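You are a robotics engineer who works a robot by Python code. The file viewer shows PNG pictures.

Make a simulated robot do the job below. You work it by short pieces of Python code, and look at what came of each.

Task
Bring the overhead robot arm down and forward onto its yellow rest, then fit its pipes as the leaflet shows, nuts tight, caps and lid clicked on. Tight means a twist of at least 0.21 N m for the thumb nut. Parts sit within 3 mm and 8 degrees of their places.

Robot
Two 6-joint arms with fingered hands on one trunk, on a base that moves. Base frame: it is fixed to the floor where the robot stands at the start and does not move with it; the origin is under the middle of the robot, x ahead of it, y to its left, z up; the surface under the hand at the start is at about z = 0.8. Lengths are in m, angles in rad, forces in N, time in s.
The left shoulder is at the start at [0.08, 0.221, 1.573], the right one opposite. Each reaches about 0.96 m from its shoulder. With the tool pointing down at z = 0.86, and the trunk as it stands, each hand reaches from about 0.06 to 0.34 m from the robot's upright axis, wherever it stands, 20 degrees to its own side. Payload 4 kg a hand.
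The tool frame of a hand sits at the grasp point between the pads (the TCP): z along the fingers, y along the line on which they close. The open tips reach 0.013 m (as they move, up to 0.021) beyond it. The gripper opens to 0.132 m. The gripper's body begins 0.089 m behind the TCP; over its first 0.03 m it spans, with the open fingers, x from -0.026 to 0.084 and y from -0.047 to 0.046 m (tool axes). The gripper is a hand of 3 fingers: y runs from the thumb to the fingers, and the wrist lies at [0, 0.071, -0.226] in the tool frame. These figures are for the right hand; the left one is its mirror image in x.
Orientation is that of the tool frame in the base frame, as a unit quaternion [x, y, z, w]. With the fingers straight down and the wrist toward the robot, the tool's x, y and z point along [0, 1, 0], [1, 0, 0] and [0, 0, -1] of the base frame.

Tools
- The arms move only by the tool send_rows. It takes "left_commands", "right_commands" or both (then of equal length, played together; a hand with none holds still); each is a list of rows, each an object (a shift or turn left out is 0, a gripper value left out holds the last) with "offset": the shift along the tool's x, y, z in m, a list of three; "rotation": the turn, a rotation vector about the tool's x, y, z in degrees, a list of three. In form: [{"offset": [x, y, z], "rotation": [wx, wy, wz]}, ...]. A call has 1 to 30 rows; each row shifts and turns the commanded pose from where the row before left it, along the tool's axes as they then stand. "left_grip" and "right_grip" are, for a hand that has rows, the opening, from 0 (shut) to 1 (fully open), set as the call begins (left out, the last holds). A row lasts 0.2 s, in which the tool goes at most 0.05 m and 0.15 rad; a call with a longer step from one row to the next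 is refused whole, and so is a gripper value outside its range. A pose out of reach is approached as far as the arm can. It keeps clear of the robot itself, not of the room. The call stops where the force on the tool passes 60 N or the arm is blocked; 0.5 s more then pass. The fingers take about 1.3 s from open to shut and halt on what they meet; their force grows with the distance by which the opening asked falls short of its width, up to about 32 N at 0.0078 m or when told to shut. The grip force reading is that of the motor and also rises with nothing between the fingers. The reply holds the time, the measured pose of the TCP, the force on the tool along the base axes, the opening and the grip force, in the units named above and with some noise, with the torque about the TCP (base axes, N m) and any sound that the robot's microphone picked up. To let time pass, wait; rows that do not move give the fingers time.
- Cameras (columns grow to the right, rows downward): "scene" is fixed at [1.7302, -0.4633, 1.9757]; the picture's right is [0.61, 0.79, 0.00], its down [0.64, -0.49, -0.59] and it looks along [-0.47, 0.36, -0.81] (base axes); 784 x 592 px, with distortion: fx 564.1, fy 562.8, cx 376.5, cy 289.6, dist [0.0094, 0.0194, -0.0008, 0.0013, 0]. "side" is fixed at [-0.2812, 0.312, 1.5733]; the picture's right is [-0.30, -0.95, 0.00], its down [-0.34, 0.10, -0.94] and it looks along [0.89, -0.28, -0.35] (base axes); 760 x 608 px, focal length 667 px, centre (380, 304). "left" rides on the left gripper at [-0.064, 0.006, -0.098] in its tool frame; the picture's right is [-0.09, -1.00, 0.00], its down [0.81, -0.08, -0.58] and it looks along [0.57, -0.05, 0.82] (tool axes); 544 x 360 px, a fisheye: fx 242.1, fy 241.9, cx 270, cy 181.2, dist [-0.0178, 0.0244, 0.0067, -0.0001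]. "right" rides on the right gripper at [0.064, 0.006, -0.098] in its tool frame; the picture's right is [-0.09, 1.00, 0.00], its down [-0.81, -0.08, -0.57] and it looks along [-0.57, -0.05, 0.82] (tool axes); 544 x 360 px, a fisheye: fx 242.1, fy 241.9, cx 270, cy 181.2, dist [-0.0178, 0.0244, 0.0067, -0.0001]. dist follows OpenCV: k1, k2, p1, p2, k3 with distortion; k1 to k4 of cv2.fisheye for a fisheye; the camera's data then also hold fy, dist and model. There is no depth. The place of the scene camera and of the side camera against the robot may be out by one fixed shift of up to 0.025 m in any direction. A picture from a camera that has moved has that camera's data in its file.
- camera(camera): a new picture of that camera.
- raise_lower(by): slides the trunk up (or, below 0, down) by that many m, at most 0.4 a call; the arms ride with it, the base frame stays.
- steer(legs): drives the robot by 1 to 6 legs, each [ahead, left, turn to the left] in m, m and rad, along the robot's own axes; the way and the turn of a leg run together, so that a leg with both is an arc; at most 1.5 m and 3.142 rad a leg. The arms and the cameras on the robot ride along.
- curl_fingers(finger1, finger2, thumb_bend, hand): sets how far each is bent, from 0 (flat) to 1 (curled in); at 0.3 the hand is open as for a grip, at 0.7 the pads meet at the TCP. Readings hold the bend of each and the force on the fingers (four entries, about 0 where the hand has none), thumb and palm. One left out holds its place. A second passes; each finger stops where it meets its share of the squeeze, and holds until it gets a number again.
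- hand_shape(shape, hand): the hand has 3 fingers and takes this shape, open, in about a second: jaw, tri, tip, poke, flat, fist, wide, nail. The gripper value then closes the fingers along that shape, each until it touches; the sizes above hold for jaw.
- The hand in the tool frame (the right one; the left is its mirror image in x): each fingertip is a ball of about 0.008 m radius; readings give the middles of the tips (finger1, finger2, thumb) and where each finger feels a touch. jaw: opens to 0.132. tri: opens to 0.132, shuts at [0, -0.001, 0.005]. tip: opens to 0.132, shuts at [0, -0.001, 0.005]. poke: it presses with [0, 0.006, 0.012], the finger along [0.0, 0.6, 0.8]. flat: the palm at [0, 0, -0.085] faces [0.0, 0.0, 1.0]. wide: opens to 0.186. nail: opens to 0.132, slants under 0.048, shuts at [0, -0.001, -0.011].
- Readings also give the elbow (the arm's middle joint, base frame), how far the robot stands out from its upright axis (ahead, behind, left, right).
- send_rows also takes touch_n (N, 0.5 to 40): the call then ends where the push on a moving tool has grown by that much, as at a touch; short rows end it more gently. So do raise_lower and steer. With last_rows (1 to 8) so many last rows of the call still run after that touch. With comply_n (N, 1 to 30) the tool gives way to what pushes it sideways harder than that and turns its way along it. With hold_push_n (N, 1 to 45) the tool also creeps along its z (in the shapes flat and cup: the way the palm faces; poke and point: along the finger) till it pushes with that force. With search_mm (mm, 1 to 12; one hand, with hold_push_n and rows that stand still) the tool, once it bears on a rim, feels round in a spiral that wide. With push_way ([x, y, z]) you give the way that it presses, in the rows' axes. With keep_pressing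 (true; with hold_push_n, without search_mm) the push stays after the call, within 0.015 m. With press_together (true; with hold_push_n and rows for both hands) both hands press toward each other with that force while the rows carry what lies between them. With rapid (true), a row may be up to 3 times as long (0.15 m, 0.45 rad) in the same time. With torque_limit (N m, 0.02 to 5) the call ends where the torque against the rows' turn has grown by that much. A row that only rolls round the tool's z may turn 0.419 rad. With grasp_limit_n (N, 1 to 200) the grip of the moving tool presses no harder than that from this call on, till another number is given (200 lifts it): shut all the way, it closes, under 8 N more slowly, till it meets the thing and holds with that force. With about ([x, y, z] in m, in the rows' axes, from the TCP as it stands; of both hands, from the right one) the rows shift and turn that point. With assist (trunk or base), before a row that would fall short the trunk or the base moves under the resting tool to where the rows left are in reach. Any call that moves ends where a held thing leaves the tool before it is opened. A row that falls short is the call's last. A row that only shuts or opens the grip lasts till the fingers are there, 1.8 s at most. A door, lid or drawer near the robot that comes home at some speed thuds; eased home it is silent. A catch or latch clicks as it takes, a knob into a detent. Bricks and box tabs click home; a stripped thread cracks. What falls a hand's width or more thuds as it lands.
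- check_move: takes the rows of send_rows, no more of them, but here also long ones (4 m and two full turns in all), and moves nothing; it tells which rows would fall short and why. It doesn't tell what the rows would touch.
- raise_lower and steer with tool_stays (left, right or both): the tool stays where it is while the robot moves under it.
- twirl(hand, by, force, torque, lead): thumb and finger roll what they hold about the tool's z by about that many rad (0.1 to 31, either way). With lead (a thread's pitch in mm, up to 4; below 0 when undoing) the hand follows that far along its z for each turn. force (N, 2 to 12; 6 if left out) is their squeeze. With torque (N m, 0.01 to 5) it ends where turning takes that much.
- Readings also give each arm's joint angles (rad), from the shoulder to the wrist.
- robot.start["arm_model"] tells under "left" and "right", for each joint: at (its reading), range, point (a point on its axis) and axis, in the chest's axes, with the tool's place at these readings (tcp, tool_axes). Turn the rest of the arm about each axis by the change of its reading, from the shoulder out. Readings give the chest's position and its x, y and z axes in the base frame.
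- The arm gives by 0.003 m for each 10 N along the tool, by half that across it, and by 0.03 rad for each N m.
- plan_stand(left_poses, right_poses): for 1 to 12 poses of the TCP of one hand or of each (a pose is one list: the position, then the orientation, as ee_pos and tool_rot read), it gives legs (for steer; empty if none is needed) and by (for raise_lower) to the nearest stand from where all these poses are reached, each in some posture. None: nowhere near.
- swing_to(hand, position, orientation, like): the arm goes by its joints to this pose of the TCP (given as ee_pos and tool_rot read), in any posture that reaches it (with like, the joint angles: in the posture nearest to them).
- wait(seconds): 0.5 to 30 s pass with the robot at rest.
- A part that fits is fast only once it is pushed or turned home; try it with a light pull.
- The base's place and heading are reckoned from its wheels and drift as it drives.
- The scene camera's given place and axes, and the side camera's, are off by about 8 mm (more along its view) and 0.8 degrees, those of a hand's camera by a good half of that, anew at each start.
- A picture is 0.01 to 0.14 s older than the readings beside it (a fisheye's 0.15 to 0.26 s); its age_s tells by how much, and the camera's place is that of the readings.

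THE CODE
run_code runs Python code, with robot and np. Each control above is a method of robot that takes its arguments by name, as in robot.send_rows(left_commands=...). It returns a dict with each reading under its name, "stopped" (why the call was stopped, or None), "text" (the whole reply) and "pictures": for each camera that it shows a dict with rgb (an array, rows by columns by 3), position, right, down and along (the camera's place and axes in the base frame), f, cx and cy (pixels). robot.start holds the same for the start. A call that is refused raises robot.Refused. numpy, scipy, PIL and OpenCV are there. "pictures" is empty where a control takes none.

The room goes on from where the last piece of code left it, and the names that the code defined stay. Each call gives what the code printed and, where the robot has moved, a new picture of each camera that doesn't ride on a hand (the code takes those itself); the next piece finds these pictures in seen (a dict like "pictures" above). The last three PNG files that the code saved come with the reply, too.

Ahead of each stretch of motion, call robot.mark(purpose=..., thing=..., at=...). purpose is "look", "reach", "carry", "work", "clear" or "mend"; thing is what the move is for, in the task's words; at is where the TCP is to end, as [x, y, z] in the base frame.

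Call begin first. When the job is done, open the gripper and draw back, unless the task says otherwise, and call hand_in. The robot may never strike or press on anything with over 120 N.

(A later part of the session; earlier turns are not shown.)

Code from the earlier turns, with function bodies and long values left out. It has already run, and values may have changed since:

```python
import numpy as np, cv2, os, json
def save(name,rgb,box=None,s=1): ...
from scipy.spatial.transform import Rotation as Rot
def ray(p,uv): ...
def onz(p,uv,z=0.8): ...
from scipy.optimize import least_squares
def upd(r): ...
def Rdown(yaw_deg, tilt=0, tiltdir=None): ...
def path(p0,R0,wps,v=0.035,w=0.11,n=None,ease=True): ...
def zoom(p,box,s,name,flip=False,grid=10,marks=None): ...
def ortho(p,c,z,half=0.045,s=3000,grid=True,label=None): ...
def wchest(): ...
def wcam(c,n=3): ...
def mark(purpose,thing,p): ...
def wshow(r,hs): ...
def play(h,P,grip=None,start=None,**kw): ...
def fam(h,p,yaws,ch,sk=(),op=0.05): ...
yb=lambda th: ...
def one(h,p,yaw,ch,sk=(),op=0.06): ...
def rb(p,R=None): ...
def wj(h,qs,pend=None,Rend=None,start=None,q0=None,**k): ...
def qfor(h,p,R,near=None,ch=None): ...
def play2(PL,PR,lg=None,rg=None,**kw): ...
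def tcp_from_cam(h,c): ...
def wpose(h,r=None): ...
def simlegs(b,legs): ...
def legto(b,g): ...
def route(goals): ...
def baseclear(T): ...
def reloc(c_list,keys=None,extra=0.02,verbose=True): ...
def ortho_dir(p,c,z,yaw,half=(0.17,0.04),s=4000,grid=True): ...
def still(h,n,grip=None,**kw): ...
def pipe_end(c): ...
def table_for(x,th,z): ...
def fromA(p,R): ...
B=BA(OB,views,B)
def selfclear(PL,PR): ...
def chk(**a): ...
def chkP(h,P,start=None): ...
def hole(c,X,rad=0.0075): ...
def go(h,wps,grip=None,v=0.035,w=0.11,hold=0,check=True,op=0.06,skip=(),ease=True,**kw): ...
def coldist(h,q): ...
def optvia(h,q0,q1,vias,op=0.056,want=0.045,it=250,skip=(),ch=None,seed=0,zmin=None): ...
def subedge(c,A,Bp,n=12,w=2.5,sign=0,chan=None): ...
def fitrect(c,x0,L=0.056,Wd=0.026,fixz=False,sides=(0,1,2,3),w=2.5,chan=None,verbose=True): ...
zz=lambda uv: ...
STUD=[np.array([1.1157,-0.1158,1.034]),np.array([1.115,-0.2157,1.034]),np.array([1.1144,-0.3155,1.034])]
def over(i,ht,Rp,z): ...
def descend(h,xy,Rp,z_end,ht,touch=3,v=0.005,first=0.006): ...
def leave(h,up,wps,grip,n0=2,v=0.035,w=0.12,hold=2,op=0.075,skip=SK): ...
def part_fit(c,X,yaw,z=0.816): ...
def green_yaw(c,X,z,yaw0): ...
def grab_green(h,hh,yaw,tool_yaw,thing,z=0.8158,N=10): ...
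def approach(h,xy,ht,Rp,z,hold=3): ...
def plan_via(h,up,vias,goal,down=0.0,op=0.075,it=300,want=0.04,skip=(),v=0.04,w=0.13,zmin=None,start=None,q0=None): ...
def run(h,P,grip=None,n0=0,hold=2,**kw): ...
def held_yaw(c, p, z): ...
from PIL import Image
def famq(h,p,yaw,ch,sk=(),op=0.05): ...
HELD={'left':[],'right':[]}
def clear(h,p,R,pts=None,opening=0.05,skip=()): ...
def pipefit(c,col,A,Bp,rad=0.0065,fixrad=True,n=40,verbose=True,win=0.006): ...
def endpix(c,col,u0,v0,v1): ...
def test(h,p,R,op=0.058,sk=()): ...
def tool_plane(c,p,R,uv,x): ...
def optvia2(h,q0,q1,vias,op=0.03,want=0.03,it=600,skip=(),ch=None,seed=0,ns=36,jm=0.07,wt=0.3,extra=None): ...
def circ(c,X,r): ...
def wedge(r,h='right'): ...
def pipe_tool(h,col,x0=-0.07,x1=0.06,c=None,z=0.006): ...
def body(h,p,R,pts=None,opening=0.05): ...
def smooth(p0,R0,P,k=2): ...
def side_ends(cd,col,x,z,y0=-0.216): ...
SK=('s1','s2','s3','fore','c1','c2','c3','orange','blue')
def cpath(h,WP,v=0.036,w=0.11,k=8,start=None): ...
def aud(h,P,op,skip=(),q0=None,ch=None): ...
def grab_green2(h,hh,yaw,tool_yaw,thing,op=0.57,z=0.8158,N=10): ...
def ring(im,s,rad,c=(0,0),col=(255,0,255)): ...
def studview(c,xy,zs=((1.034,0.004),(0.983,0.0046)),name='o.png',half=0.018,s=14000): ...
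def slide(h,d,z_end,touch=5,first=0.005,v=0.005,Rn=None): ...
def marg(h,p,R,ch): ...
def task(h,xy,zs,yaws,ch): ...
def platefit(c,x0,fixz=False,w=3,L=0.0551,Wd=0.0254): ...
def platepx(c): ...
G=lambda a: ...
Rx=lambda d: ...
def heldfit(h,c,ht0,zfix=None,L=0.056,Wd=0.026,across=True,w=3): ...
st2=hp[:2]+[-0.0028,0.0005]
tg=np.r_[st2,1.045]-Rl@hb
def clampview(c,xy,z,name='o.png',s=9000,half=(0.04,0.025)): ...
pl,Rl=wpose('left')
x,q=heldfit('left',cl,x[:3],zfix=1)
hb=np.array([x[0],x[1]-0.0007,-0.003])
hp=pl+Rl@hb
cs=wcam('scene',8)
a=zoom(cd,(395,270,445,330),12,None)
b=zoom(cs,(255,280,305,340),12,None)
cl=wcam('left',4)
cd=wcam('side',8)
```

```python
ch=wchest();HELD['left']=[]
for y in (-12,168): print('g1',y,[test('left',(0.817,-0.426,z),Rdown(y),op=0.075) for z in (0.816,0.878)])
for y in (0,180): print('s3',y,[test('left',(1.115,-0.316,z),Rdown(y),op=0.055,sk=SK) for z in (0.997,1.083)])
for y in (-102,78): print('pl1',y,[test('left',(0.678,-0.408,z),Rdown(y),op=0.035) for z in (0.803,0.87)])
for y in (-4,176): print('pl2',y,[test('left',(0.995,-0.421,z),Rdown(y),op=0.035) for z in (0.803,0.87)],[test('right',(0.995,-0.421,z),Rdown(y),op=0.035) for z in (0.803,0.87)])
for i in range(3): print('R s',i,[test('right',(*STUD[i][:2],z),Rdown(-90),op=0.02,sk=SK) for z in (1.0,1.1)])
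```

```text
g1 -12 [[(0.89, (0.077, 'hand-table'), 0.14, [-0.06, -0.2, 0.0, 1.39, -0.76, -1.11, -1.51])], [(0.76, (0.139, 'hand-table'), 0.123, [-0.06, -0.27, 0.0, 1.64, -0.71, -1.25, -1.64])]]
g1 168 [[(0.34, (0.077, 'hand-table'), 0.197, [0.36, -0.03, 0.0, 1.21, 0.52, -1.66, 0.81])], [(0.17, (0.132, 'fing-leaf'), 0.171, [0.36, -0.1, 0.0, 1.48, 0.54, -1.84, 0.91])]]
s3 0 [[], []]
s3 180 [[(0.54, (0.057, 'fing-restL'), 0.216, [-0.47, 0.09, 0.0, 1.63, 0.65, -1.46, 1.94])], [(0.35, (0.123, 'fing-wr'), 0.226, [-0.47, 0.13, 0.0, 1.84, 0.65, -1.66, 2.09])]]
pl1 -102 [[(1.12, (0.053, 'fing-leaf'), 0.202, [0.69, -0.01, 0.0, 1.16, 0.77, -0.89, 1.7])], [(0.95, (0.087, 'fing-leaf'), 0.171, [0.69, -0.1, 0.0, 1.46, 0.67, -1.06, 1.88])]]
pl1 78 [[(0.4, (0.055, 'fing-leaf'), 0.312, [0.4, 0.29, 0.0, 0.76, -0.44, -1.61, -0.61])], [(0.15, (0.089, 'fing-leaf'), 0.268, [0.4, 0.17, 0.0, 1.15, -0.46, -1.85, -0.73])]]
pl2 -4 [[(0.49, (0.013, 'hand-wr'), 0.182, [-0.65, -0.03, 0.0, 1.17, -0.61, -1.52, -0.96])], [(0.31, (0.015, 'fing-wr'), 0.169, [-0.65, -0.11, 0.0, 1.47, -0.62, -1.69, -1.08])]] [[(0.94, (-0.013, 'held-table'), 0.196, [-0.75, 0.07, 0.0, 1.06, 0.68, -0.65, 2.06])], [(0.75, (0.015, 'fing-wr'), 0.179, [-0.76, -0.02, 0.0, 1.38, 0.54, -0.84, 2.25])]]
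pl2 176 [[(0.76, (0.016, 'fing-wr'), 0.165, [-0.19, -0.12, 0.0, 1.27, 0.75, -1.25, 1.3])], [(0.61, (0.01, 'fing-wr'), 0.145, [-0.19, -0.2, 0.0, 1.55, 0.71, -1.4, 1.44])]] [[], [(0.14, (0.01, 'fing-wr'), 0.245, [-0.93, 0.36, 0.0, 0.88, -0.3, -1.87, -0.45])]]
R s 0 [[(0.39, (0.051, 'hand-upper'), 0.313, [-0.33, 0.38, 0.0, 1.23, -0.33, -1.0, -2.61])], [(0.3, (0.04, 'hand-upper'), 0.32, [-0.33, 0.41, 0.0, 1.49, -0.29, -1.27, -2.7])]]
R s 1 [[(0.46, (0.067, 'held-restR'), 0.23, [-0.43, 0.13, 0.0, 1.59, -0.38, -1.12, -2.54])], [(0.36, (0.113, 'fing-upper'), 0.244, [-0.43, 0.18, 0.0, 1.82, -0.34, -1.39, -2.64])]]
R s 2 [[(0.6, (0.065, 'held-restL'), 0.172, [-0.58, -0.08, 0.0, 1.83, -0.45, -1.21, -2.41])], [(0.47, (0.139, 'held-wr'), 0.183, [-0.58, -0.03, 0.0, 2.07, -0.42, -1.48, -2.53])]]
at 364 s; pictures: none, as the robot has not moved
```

```python
pl,Rl=wpose('left');mark('clear','upper green clamp half',pl+[0,0,0.06])
r=play('left',[(pl+[0,0,0.0018],Rl)])
r=still('left',1,grip=0.28)
cd=wcam('side',8);zoom(cd,(350,280,490,340),8,'d.png');side_ends(cd,'blue',1.0985,0.984);side_ends(cd,'orange',1.1315,0.985)
print([test('left',(0.817,-0.426,z),Rdown(78),op=0.04) for z in (0.799,0.87)])
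pl,Rl=wpose('left');g1=B['X']['g1']
P0=[(pl+[0,0,0.012],Rl),(pl+[0,0,0.035],Rl),(pl+[-0.002,-0.001,0.056],Rl)]
P=P0+cpath('left',[((1.06,-0.25,1.06),-65),((0.97,-0.33,1.01),-20),((0.88,-0.40,0.93),35),((g1[0],g1[1],0.872),78)],start=P0[-1],v=0.04,w=0.14)
aud('left',P,0.037);print(chkP('left',P))
```

```text
t 364.8 stopped: None base [ 1.1295 -0.7549  1.6838] chest z 1.5802
left p [ 1.1165 -0.2186  0.9854] z [ 0.002 -0.043 -0.999] yaw -89.5 F [-0.5, 1.2, 1.2] M [-0.01, -0.03, 0.0] w 0.0215 g 9.0 ff [4.4, 3.6, 0.1, 0.0, 8.9, 0.1] q [-0.588, 0.248, 0.0, 1.405, -0.326, -1.075, -2.587]
   left_touch : [[-0.0115, 0.0124, -0.0099], [0.012, 0.0131, -0.0115], [-0.0003, -0.0127, -0.0123]]
   right_touch : [[0.0112, 0.011, -0.0032], [-0.0117, 0.0103, -0.0033], [-0.0003, -0.015, -0.0023]]
t 366.1 stopped: None base [ 1.1295 -0.7549  1.6838] chest z 1.5802
left p [ 1.1168 -0.2185  0.9853] z [ 0.002 -0.043 -0.999] yaw -89.5 F [-0.1, 0.8, -0.7] M [-0.03, -0.01, -0.01] w 0.0369 g 0.1 ff [0.4, 0.1, 0.0, 0.0, 0.2, 0.0] q [-0.586, 0.25, 0.0, 1.405, -0.326, -1.077, -2.587]
   left_mean force : [-0.52, 0.05, 0.01]
   left_touch : [[-0.0156, 0.0226, -0.0023], None, None]
   right_mean force : [-0.08, 0.02, -0.05]
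   right_touch : [[0.012, 0.0112, -0.0032], [-0.0125, 0.0111, -0.0031], [0.0007, -0.0149, -0.0022]]
  tips [[-0.012, 0.0267, -0.0121], [0.0121, 0.0266, -0.0112], [0.0003, -0.0282, -0.0128]]
blue ends [[-0.3332, -0.0998], [-0.3335, -0.1], [-0.3335, -0.1]] centre -0.2167 len 0.2335
orange ends [[-0.376, -0.098], [-0.376, -0.0978], [-0.376, -0.0978]] centre -0.2369 len 0.2782
[[(0.24, (0.06, 'hand-table'), 0.229, [0.08, 0.07, 0.0, 1.04, -0.26, -1.77, -0.37])], [(0.0, (0.124, 'fing-leaf'), 0.196, [0.08, -0.02, 0.0, 1.38, -0.28, -2.0, -0.44])]]
left 26 clear [11, 13, 19, 22, 35, 53, 59, 60, 63, 64, 66, 73, 82, 89, 94, 102, 113, 124, 135, 148, 152, 145, 138, 132, 127, 125] (0.011, 'fing-orange') ikerr 0.0031 jm 0.0 col 0.174 dq 0.11 qend [ 0.08 -0.03  0.    1.39 -0.28 -2.01 -0.44]
CHECK: left hand would fall short: row 23 (row 23: joint 5 at its end (1 is at the shoulder); short by 0.013 m and 0.14 rad; another posture of the arm reaches the last pose; with assist the robot looks for a place from which the rows are in reach)
left fingertips at the last pose, as now bent (base frame): [[0.827, -0.403, 0.885], [0.804, -0.398, 0.885], [0.805, -0.454, 0.886]]
False
at 366 s; pictures: scene, side, d.png
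```

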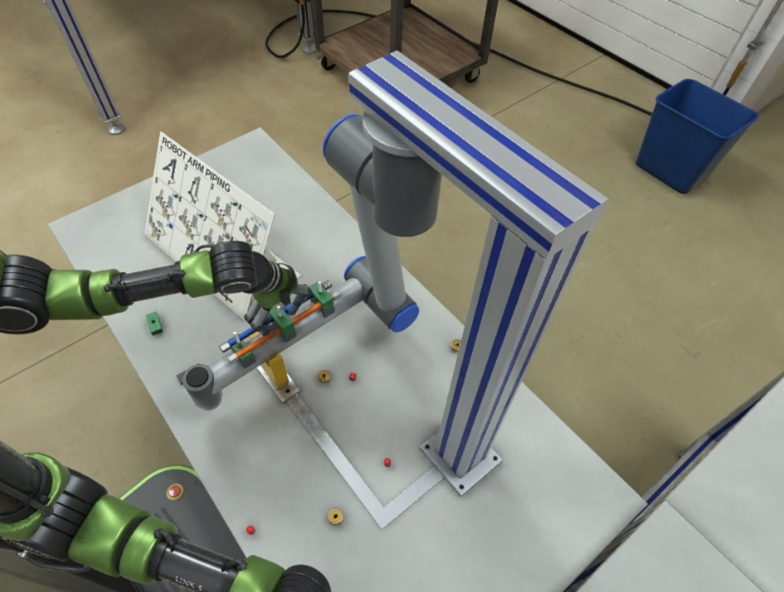

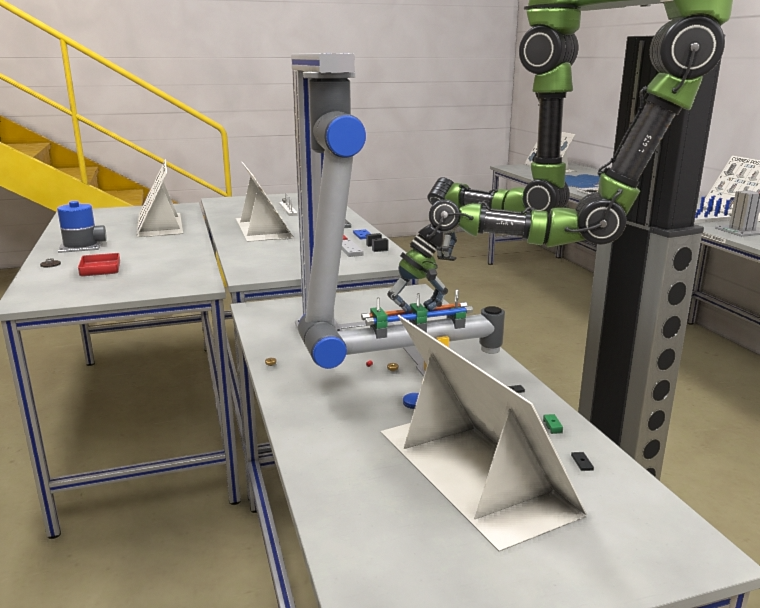

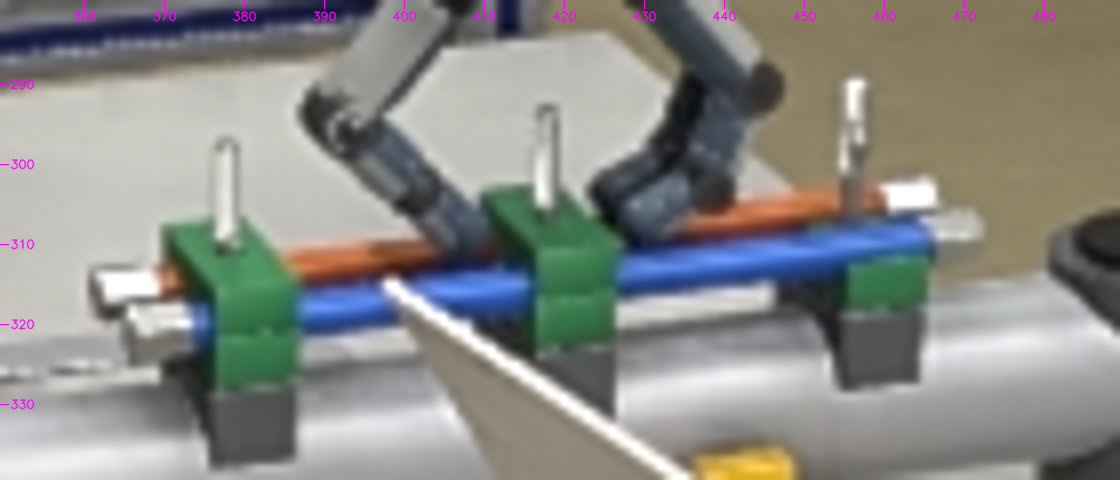

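```python
import inspect
h='left';ch=wchest();p,R=wpose(h)
print(p,B['X']['g1'])
for z in (0.80,0.83,0.845,0.86):
    print(z,test(h,(0.817,-0.426,z),Rdown(78)))
P0=path(p,R,[(p+[0,0,0.056],R)],v=0.02,ease=False)
P=P0+cpath(h,[((1.06,-0.25,1.05),-65),((0.96,-0.33,0.98),-15),((0.87,-0.40,0.885),50),((0.817,-0.426,0.84),78)],start=P0[-1])
aud(h,P,0.04,skip=('s2','c2','orange','blue'));print(chkP(h,P))
```

```text
[ 1.1168 -0.2185  0.9853] [ 0.8167 -0.4254  0.8106]
0.8 [(0.24, (0.061, 'hand-table'), 0.229, [0.08, 0.07, 0.0, 1.05, -0.26, -1.77, -0.37])]
0.83 [(0.13, (0.091, 'hand-table'), 0.212, [0.08, 0.02, 0.0, 1.21, -0.27, -1.88, -0.4])]
0.845 [(0.08, (0.102, 'fing-leaf'), 0.205, [0.08, 0.0, 0.0, 1.28, -0.27, -1.92, -0.41])]
0.86 [(0.04, (0.11, 'fing-leaf'), 0.199, [0.08, -0.01, 0.0, 1.34, -0.28, -1.97, -0.43])]
left 32 clear [22, 34, 49, 54, 56, 53, 52, 52, 54, 55, 54, 54, 57, 63, 69, 70, 73, 78, 83, 91, 99, 106, 115, 125, 134, 130, 126, 121, 117, 112, 104, 101] (0.022, 'fing-s1') ikerr 0.0001 jm 0.05 col 0.188 dq 0.09 qend [ 0.08  0.01  0.    1.25 -0.27 -1.91 -0.41]
True
at 366 s; pictures: scene, side
```

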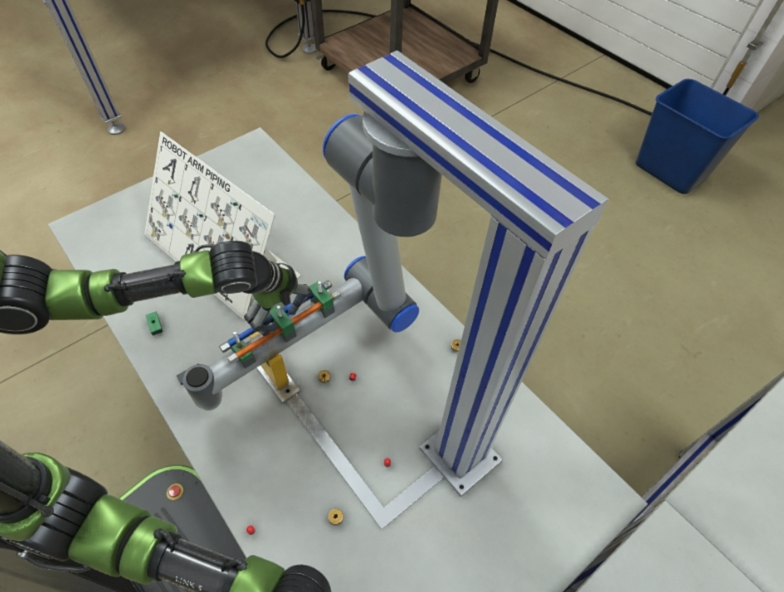

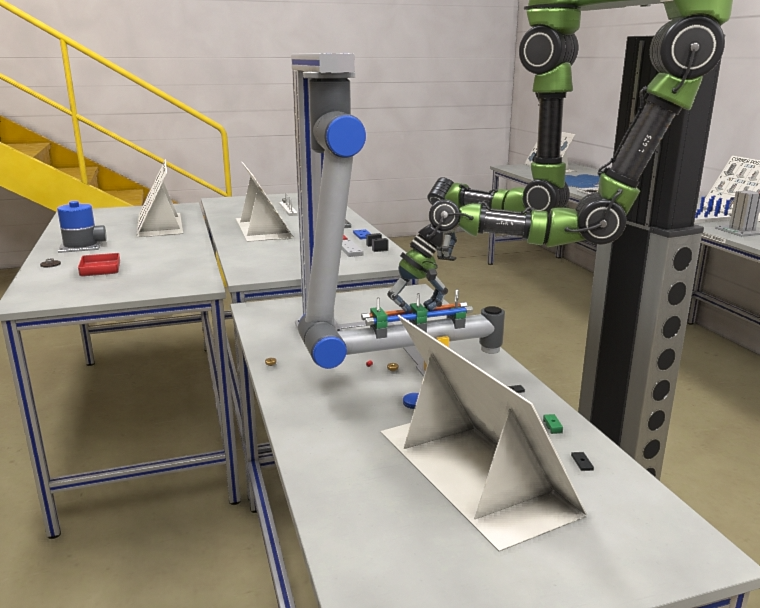

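```python
mark('clear','upper clamp half 2',P0[-1][0])
r=play(h,P0,start=(p,R))
mark('reach','upper clamp half 3',P[-1][0])
P1=P[len(P0):]
if len(P1)>28: print('long',len(P1))
r=play(h,P1+[P1[-1]]*min(2,30-len(P1)),grip=0.32,start=P0[-1])
c=wcam('left',3);save('a.png',c['rgb'],None,2)
x=fitrect(c,[0.8167,-0.4254,0.816,np.radians(-12)],fixz=True,w=8)
Image.fromarray(ortho(c,x[:2],0.816,0.045,8000)).save('b.png')
print(wpose(h))
```

```text
t 367.3 stopped: None base [ 1.1295 -0.7549  1.6838] chest z 1.5801
left p [ 1.1151 -0.219   1.0413] z [ 0.002 -0.043 -0.999] yaw -89.5 F [0.3, -0.5, -0.1] M [0.02, 0.0, -0.02] w 0.0371 g 0.1 ff [0.0, 0.0, 0.0, 0.0, 0.1, 0.0] q [-0.585, 0.257, 0.0, 1.555, -0.302, -1.225, -2.642]
   right_touch : [[0.0111, 0.0107, -0.0032], [-0.0126, 0.0117, -0.0035], [-0.0003, -0.0148, -0.0021]]
long 29
t 374.4 stopped: None base [ 1.1295 -0.7549  1.6838] chest z 1.5801
left p [ 0.8145 -0.4261  0.8406] z [-0.004  0.001 -1.   ] yaw 77.9 F [-0.3, 0.6, -0.7] M [0.0, -0.03, 0.0] w 0.0416 g 0.1 ff [0.0, 0.1, 0.0, 0.0, 0.1, 0.1] q [0.084, -0.005, 0.0, 1.278, -0.278, -1.913, -0.414]
   right_touch : [[0.0114, 0.011, -0.0031], [-0.0118, 0.0115, -0.0037], [0.0001, -0.0151, -0.0024]]
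rect [ 0.8185 -0.4274  0.816 ] yaw -12.79 med res 0.14 [12, 12, 10, 12]
(array([ 0.8145, -0.4261,  0.8406]), array([[-0.9776,  0.2103, -0.0039],
       [ 0.2103,  0.9776,  0.0008],
       [ 0.0039, -0.0001, -1.    ]]))
at 374 s; pictures: scene, side, a.png, b.png
```

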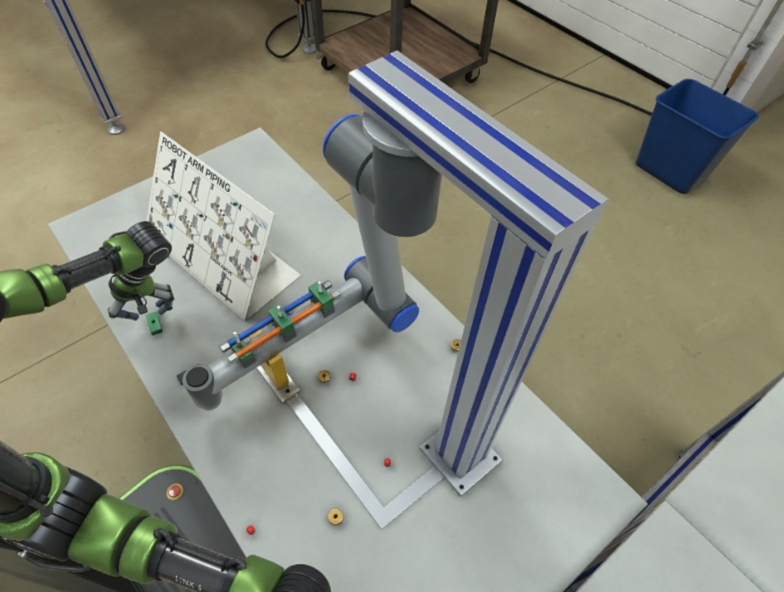

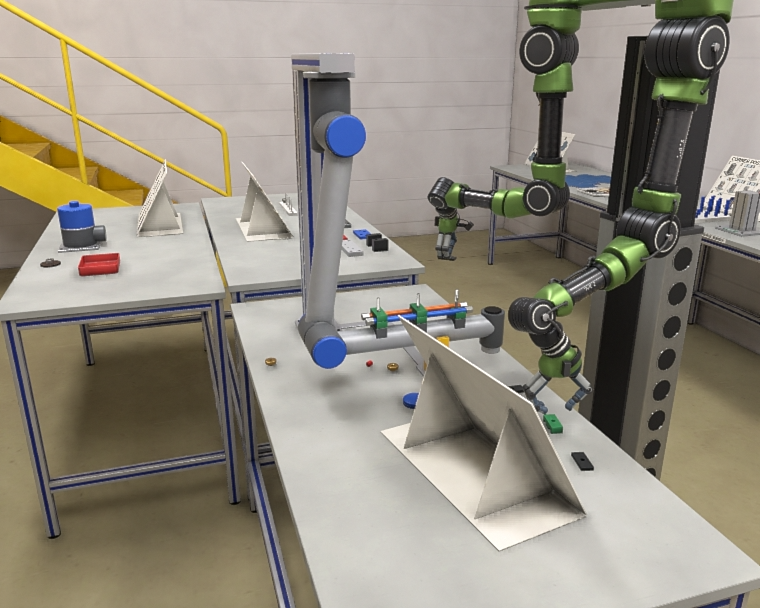

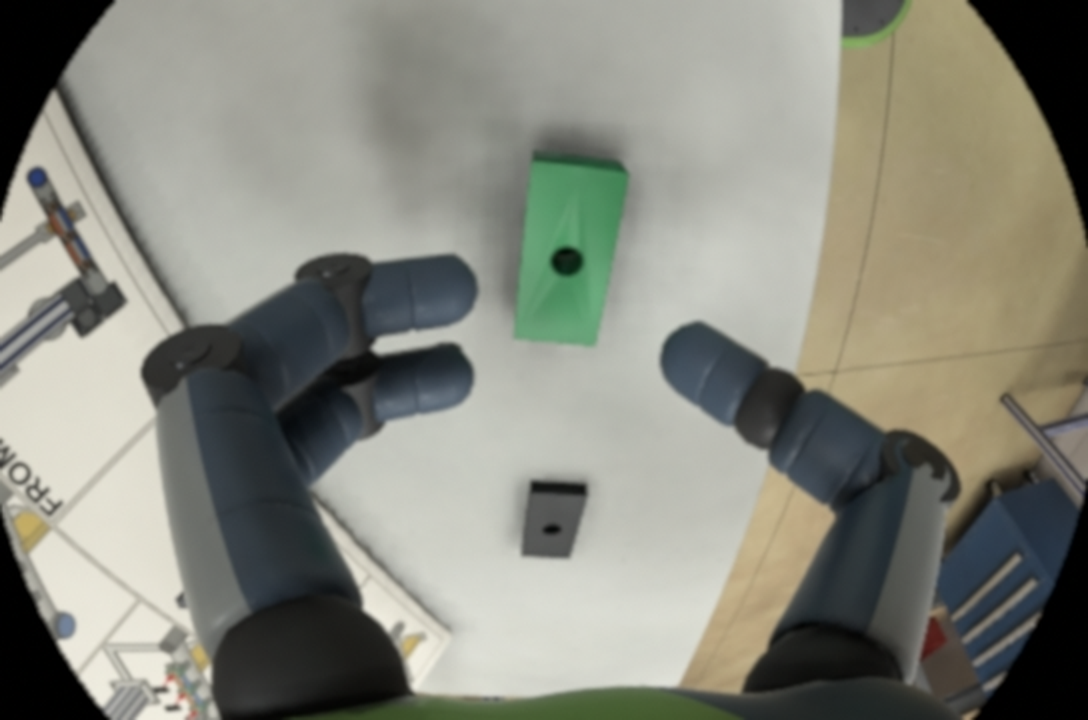

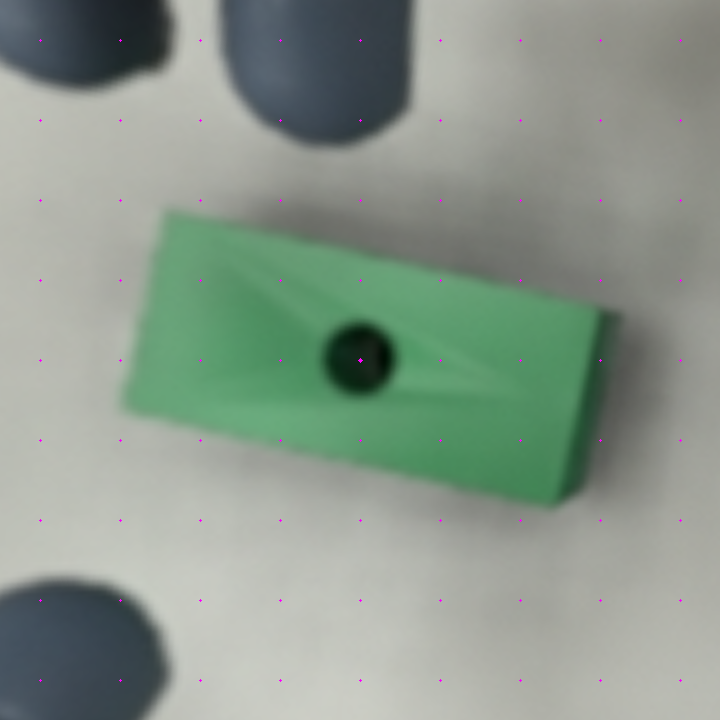

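```python
x1=platefit(c,[0.678,-0.408,0.808,np.radians(-12)],fixz=True,w=5)
Rg=Rdown(77.2);tg=np.r_[x[:2],0.7992]-Rg@np.array([0,-0.0016,0])
mark('reach','upper clamp half 3',tg)
p,R=wpose(h)
P=path(p,R,[(tg+[0,0,0.02],Rg),(tg+[0,0,0.006],Rg)],v=0.012,ease=False)+[(tg+[0,0,0.003],Rg),(tg,Rg),(tg,Rg)]
r=play(h,P,start=(p,R),touch_n=3)
c=wcam('left',3);xh,q=heldfit(h,c,[0,-0.0016,-0.0168],zfix=None);print(xh)
```

```text
rect [ 0.6799 -0.4093  0.808 ] yaw -12.63 med res 0.19 [12, 12, 12, 12]
t 376.7 stopped: None base [ 1.1295 -0.7549  1.6838] chest z 1.5801
left p [ 0.8203 -0.4255  0.8012] z [ 0.004 -0.005 -1.   ] yaw 77.4 F [-0.7, -0.2, 0.2] M [0.04, 0.0, 0.0] w 0.0416 g 0.0 ff [0.0, 0.1, 0.0, 0.0, 0.0, 0.1] q [0.07, 0.056, 0.0, 1.07, -0.258, -1.78, -0.372]
   right_touch : [[0.0109, 0.0106, -0.0033], [-0.0122, 0.0107, -0.0032], [-0.0004, -0.0159, -0.0011]]
rect [ 0.0022 -0.0008 -0.016 ] yaw 0.47 med res 0.16 [10, 12, 11, 12]
[ 0.0022 -0.0008 -0.016   0.0081]
at 377 s; pictures: scene, side
```

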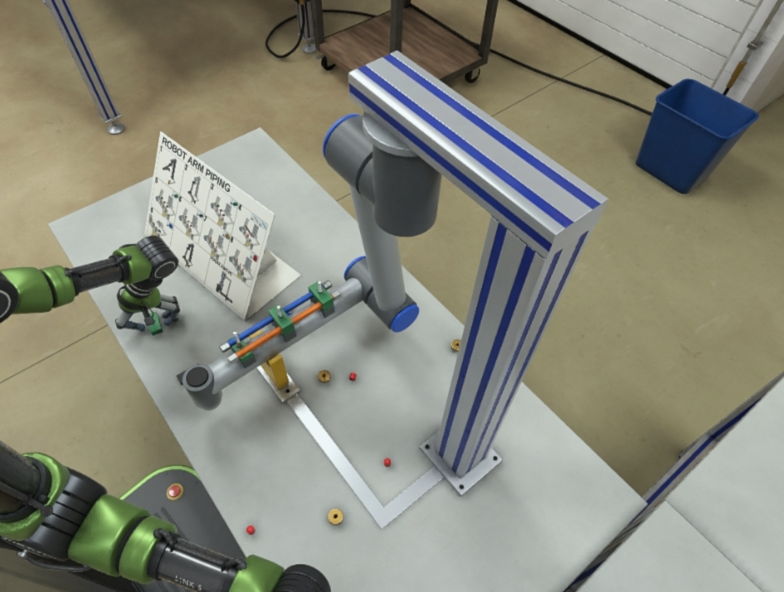

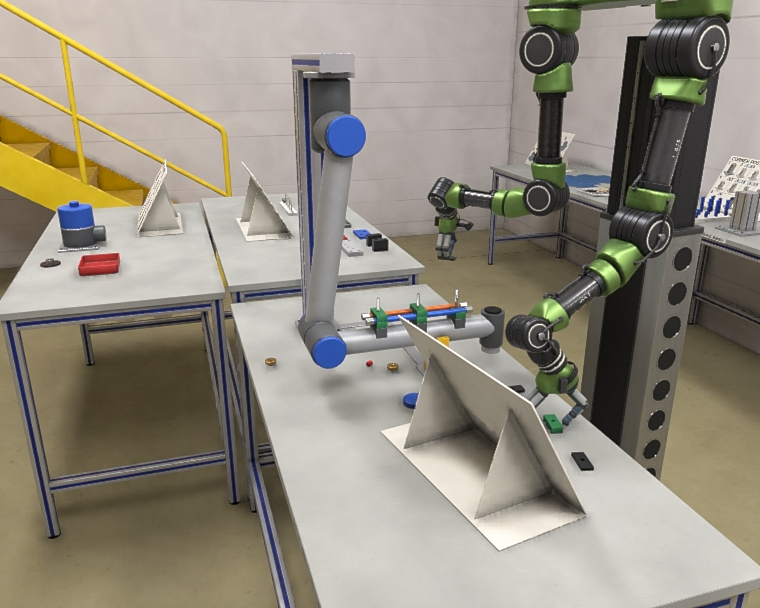

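```python
r=upd(robot.send_rows(left_commands=[{'offset':[0.002,0.0004,0.0015]},{}]));wshow(r,[h])
r=still(h,1,grip=0,grasp_limit_n=9)
p,R=wpose(h)
mark('carry','upper clamp half 3',[1.1144,-0.3155,1.0])
P=[(p+[0,0,dz],R) for dz in (0.003,0.008,0.016,0.026,0.036)]
r=play(h,P+[P[-1]],start=(p,R));print(r['left_touch'] if 'left_touch' in r else None)
c=wcam('left',3);xh,q=heldfit(h,c,[0,-0.0016,-0.0178],zfix=None);save('a.png',c['rgb'],None,2)
```

```text
t 377.3 stopped: None base [ 1.1295 -0.7549  1.6838] chest z 1.5801
left p [ 0.8198 -0.4242  0.798 ] z [ 0.002 -0.006 -1.   ] yaw 77.3 F [1.0, 0.7, -0.7] M [0.01, -0.01, 0.01] w 0.0416 g 0.0 ff [0.0, 0.0, 0.0, 0.1, 0.1, 0.0] q [0.073, 0.063, 0.0, 1.059, -0.26, -1.775, -0.374]
   right_touch : [[0.0117, 0.0118, -0.0026], [-0.0118, 0.0112, -0.0033], [-0.0004, -0.0149, -0.0018]]
t 378.7 stopped: None base [ 1.1295 -0.7549  1.6838] chest z 1.58
left p [ 0.8192 -0.4243  0.7976] z [ 0.002 -0.006 -1.   ] yaw 77.3 F [-0.7, -0.5, 0.2] M [0.0, -0.04, -0.01] w 0.0229 g 9.0 ff [3.8, 3.3, 0.1, 0.1, 7.3, 0.0] q [0.073, 0.065, 0.0, 1.056, -0.262, -1.773, -0.374]
   left_mean force : [0.13, -0.28, 0.2]
   left_touch : [[-0.0111, 0.0144, -0.0112], [0.0124, 0.0141, -0.0112], [-0.0001, -0.0117, -0.0125]]
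   right_mean force : [0.22, 0.18, -0.46]
   right_touch : [[0.0108, 0.0104, -0.0028], [-0.0118, 0.0111, -0.0035], [0.0003, -0.0148, -0.0021]]
  tips [[-0.0122, 0.0202, -0.0108], [0.0127, 0.0201, -0.011], [-0.0001, -0.0187, -0.0136]]
t 380.2 stopped: None base [ 1.1295 -0.7549  1.6838] chest z 1.5801
left p [ 0.8181 -0.4253  0.835 ] z [ 0.004 -0.003 -1.   ] yaw 77.3 F [-0.3, 0.2, -0.4] M [0.0, -0.02, 0.03] w 0.0229 g 9.0 ff [3.8, 3.7, 0.1, 0.1, 7.4, 0.1] q [0.077, 0.005, 0.0, 1.246, -0.272, -1.899, -0.412]
   left_touch : [[-0.0111, 0.0143, -0.011], [0.0125, 0.0143, -0.0117], [0.0005, -0.0117, -0.0135]]
   right_touch : [[0.0107, 0.0111, -0.0029], [-0.012, 0.0112, -0.003], [0.0002, -0.014, -0.0015]]
[[-0.0111, 0.0143, -0.011], [0.0125, 0.0143, -0.0117], [0.0005, -0.0117, -0.0135]]
rect [ 0.0014 -0.0377 -0.0178] yaw 7.05 med res 0.0 [2]
at 380 s; pictures: scene, side, a.png
```

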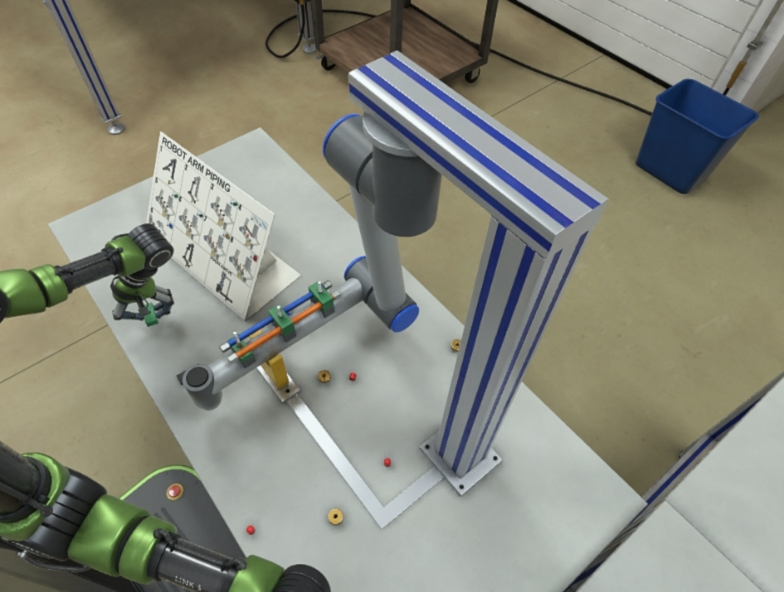

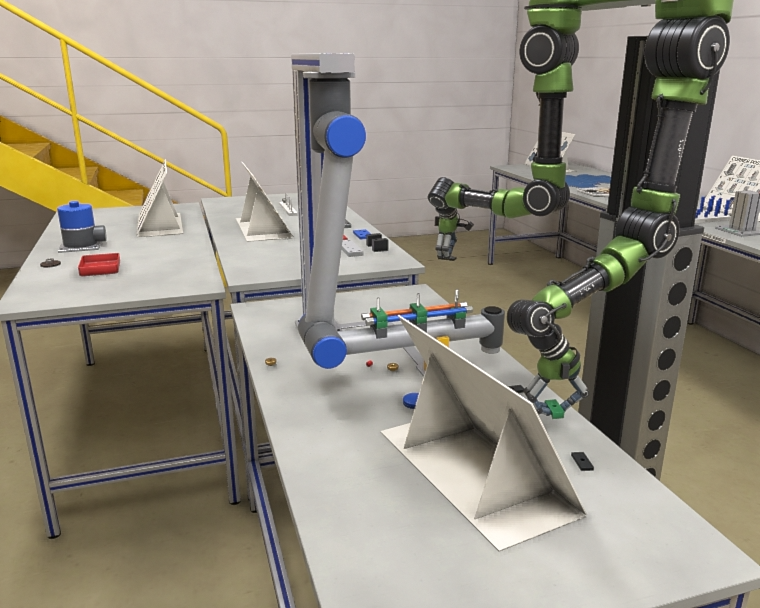

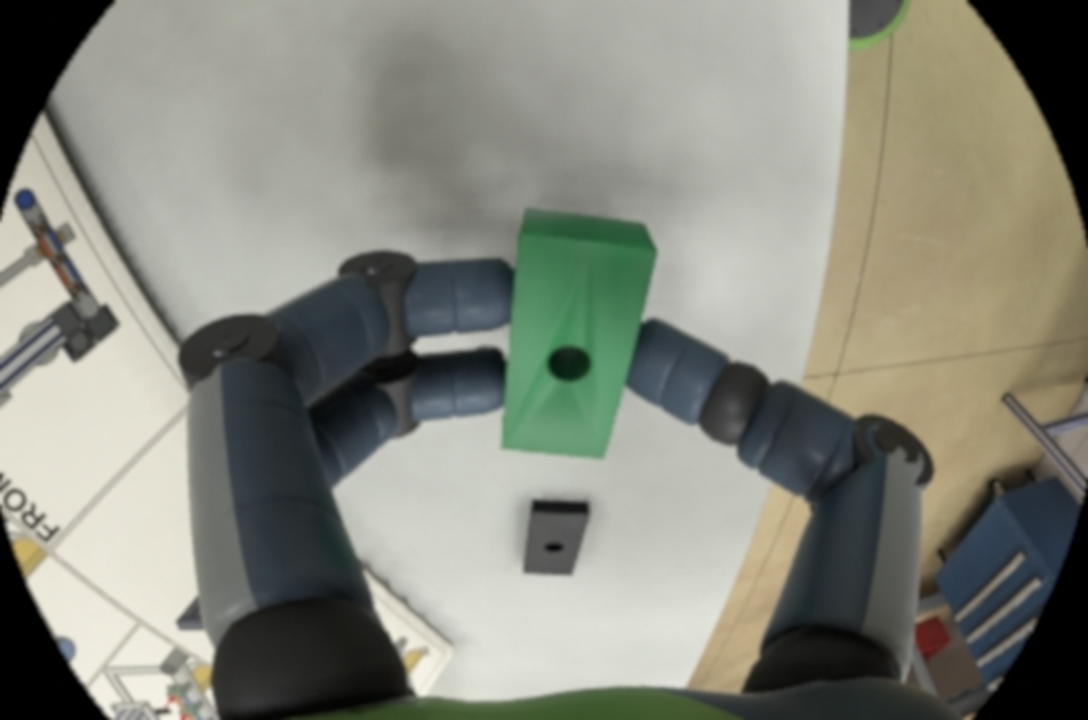

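```python
xh,q=heldfit(h,c,[0,0.001,-0.0178],zfix=None,w=6)
xh2,q=heldfit(h,c,[0,0.001,-0.0178],zfix=1,w=6)
uv=hole(q,xh[:3]);print(uv,onz(q,uv,xh[2]))
def heldpose(q,x0,L=0.056,Wd=0.026,w=2):
    # 6-dof rectangle fit
    x=np.r_[x0[:3],0,0,x0[3]]
    def corners(x):
        Rr=Rot.from_rotvec(x[3:]).as_matrix();return [x[:3]+Rr@np.array([i*L/2,j*Wd/2,0]) for i,j in((-1,-1),(1,-1),(1,1),(-1,1))]
    for it in range(3):
        C=corners(x);E=[(i,subedge(q,C[i],C[(i+1)%4],w=w,chan=None)) for i in range(4)];E=[(i,ray(q,e).reshape(-1,3)) for i,e in E if len(e)]
        def res(y):
            C=corners(y);o=[]
            for i,v in E:
                nn=np.cross(C[i]-q['position'],C[(i+1)%4]-q['position']);nn/=np.linalg.norm(nn);o.append(v@nn*q['f'])
            return np.concatenate(o)
        s=least_squares(res,x,loss='cauchy',f_scale=0.3,x_scale=[.001]*3+[.03]*3);x=s.x
    print('pose',x[:3],np.degrees(x[3:]).round(2),np.median(np.abs(s.fun)).round(2),[len(v) for _,v in E]);return x
heldpose(q,xh)
im=ortho(q,xh[:2],xh[2],(0.04,0.025),9000);Image.fromarray(im).save('b.png')
```

```text
rect [ 0.0005  0.0004 -0.0183] yaw 0.29 med res 0.23 [12, 12, 12, 12]
rect [ 0.0007  0.0003 -0.0178] yaw 0.36 med res 0.29 [12, 12, 12, 12]
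[284.0785 181.3487] [ 0.0004  0.0004 -0.0183]
pose [ 0.0005  0.0004 -0.0182] [ 2.08 -0.15  0.18] 0.14 [12, 12, 11, 12]
at 380 s; pictures: b.png
```

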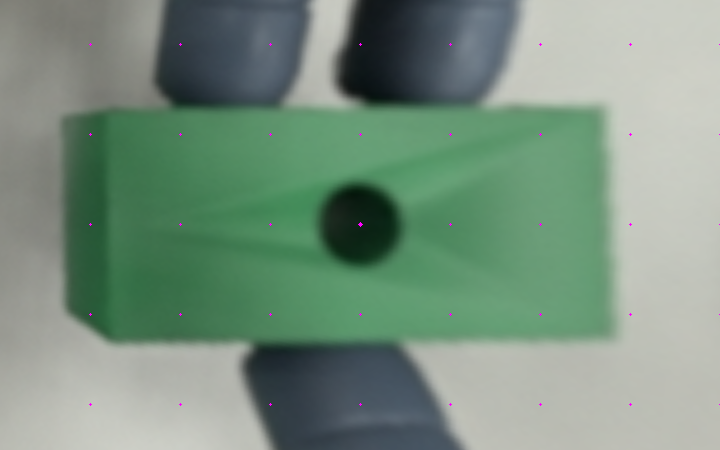

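```python
HELD['left']=[((-0.016,0,-0.011),0.015),((0,0,-0.011),0.015),((0.016,0,-0.011),0.015)]
hb=np.array([0.0005,-0.0001,-0.0034]);Rp=Rdown(-90)@Rx(-2.1)
tg=np.r_[STUD[2][:2],1.047]-Rp@hb
P=cpath(h,[((0.87,-0.40,0.89),50),((0.96,-0.35,0.99),-15),((1.06,-0.322,1.075),-75),(tg+[-0.01,0,0.025],Rp),(tg,Rp)],v=0.03,w=0.11,k=6)
aud(h,P,0.026,skip=());print(chkP(h,P),tg)
```

```text
left 29 clear [36, 49, 62, 74, 85, 96, 106, 116, 114, 107, 99, 92, 88, 85, 81, 80, 81, 80, 81, 82, 77, 70, 63, 56, 48, 39, 31, 15, 5] (0.005, 'held-s3') ikerr 0.0 jm 0.03 col 0.178 dq 0.09 qend [-0.7   0.04  0.    1.82 -0.36 -1.31 -2.56]
True [ 1.1139 -0.3157  1.0436]
at 380 s; pictures: scene, side
```

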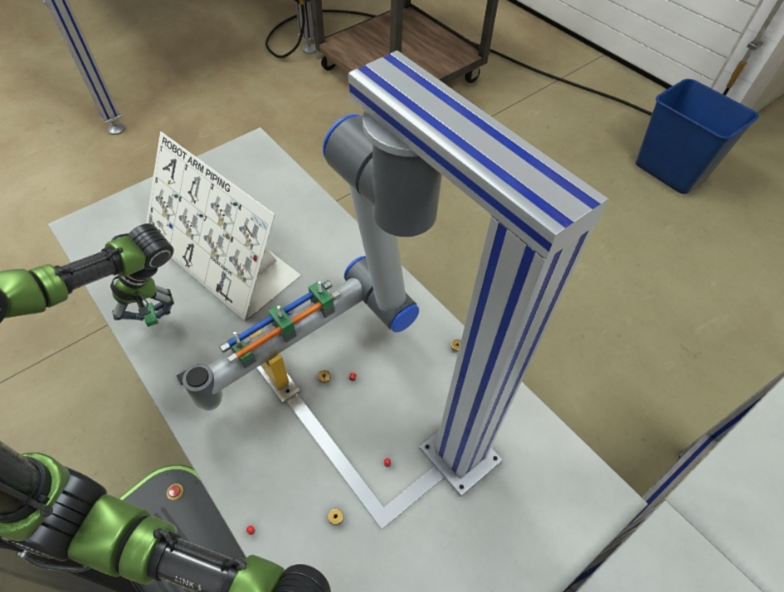

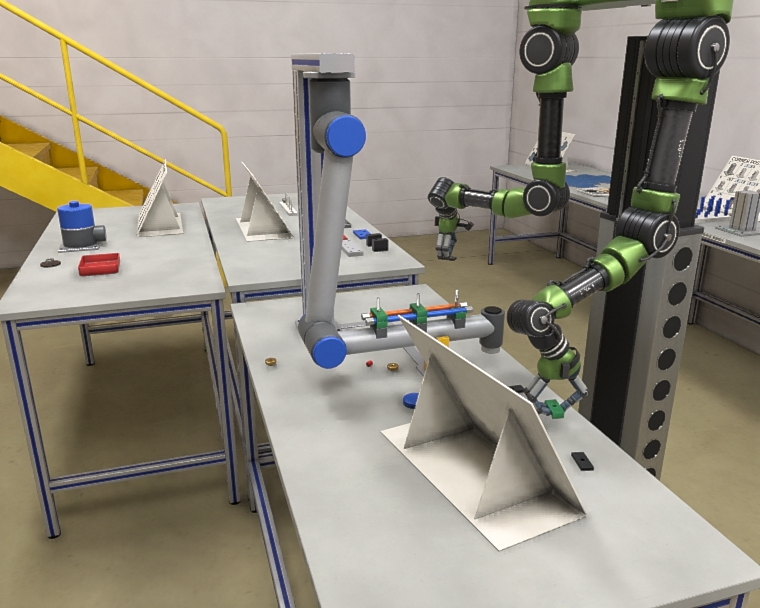

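```python
r=play(h,P+[P[-1]])
c=wcam('left',3);p,R=wpose(h);hbw=p+R@hb;print('hole bottom',hbw)
heldfit(h,c,[0.0005,0.0004,-0.0182],w=3)
clampview(c,hbw[:2],0.983,'a.png');save('b.png',c['rgb'],None,2)
sd=wcam('side',3);save('c.png',sd['rgb'],(400,250,510,340),8)
```

```text
t 387.1 stopped: None base [ 1.1295 -0.7549  1.6838] chest z 1.5799
left p [ 1.1146 -0.3188  1.0424] z [ 0.001 -0.036 -0.999] yaw -89.8 F [0.1, -0.7, -0.2] M [0.01, -0.01, -0.03] w 0.0218 g 8.5 ff [3.6, 3.6, 0.0, 0.1, 7.0, 0.1] q [-0.702, 0.028, 0.0, 1.845, -0.361, -1.312, -2.557]
   left_touch : [[-0.0106, 0.0125, -0.0112], [0.0117, 0.0145, -0.0118], [0.0006, -0.0133, -0.0114]]
   right_touch : [[0.0104, 0.0113, -0.0029], [-0.0118, 0.0106, -0.0028], [-0.0002, -0.0149, -0.0014]]
hole bottom [ 1.1151 -0.3186  1.0458]
rect [ 0.0004  0.     -0.0177] yaw 0.39 med res 0.12 [11, 12, 10, 10]
at 387 s; pictures: scene, side, a.png, b.png, c.png
```

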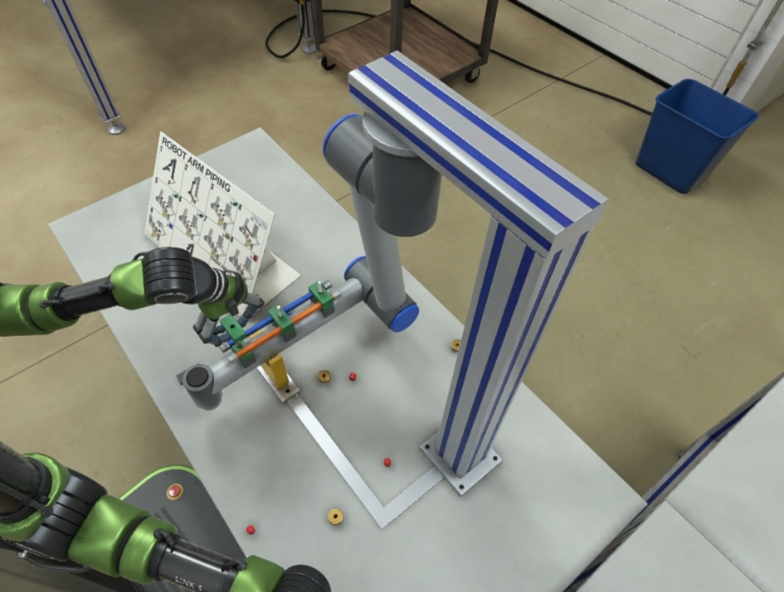

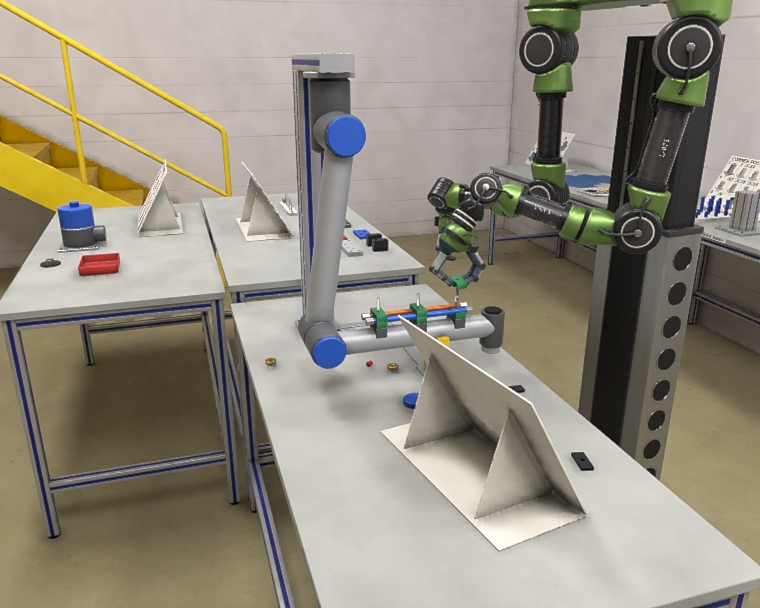

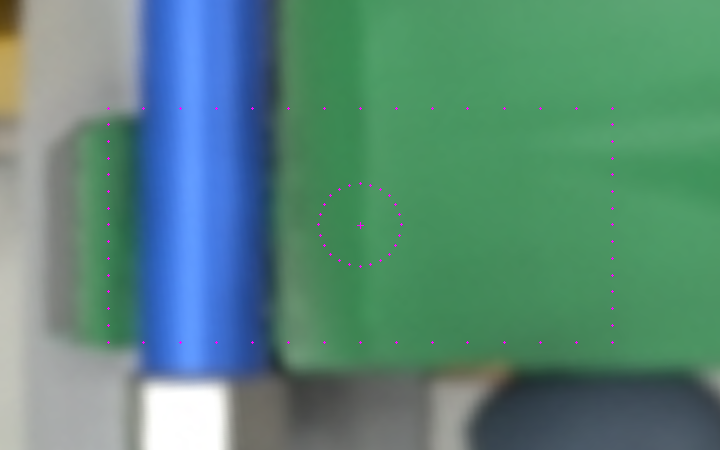

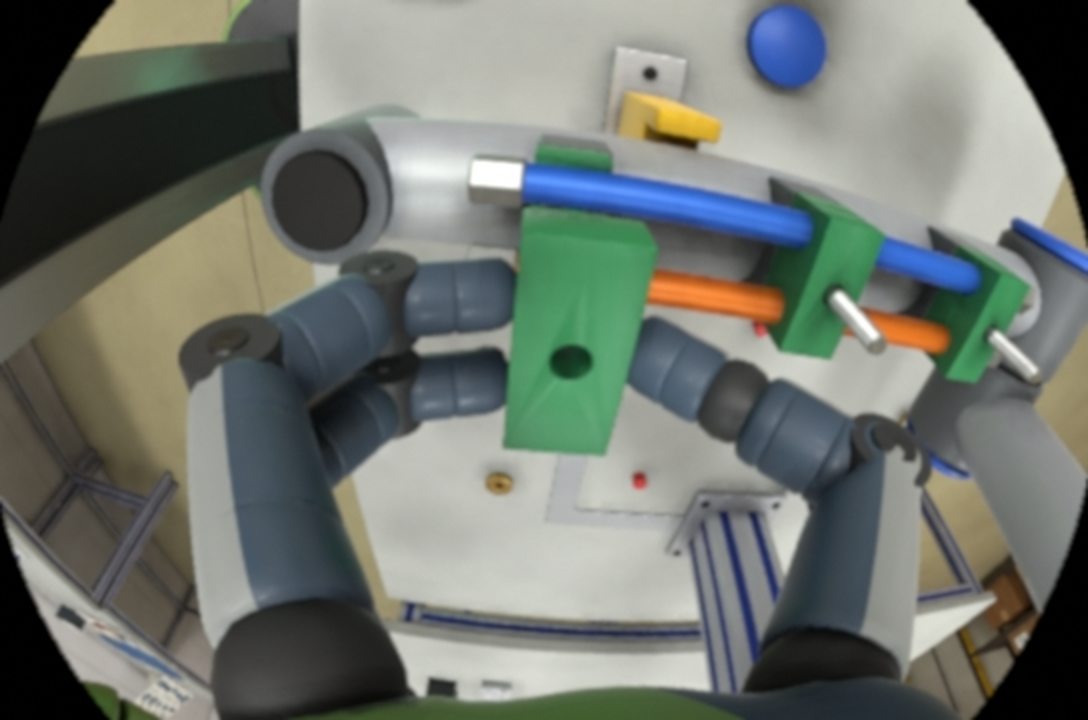

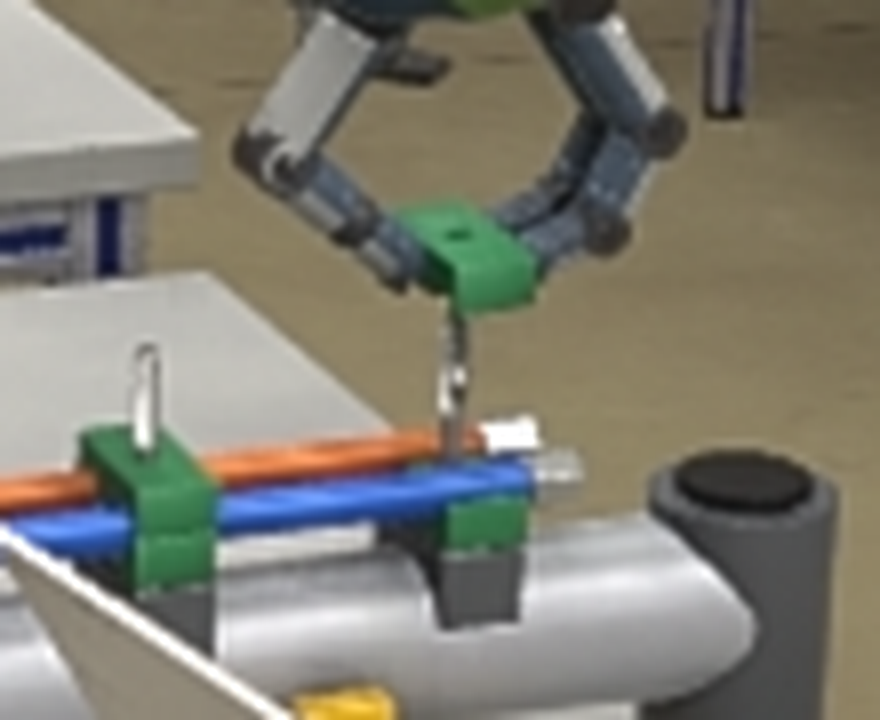

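```python
r=slide(h,np.array([-0.0006,-0.0009]),0.982,touch=4)
c=wcam('left',3);save('b.png',c['rgb'],None,2)
sd=wcam('side',3);save('c.png',sd['rgb'],(400,250,510,340),8)
```

```text
t 390.7 stopped: stopped in row 14 (left hand): the force on the tool changed by as much as was asked; the commanded pose now lies on the row's line, as far along as the tool got base [ 1.1295 -0.7549  1.6838] chest z 1.5798
left p [ 1.1136 -0.3175  0.9864] z [-0.    -0.039 -0.999] yaw -89.9 F [0.5, 0.7, 1.2] M [0.01, 0.01, 0.01] w 0.0219 g 9.1 ff [5.1, 4.3, 0.0, 0.1, 8.3, 0.0] q [-0.698, 0.01, 0.0, 1.702, -0.379, -1.164, -2.499]
   left_touch : [[-0.0118, 0.014, -0.0096], [0.0113, 0.0135, -0.0116], [0.0004, -0.013, -0.012]]
   right_touch : [[0.0114, 0.0112, -0.0034], [-0.0123, 0.0115, -0.0035], [-0.0002, -0.0158, -0.0018]]
   stopped in row 14 (left hand) : the force on the tool changed by as much as was asked; the commanded pose now lies on the row's line, as far along as the tool got
at 391 s; pictures: scene, side, b.png, c.png
```

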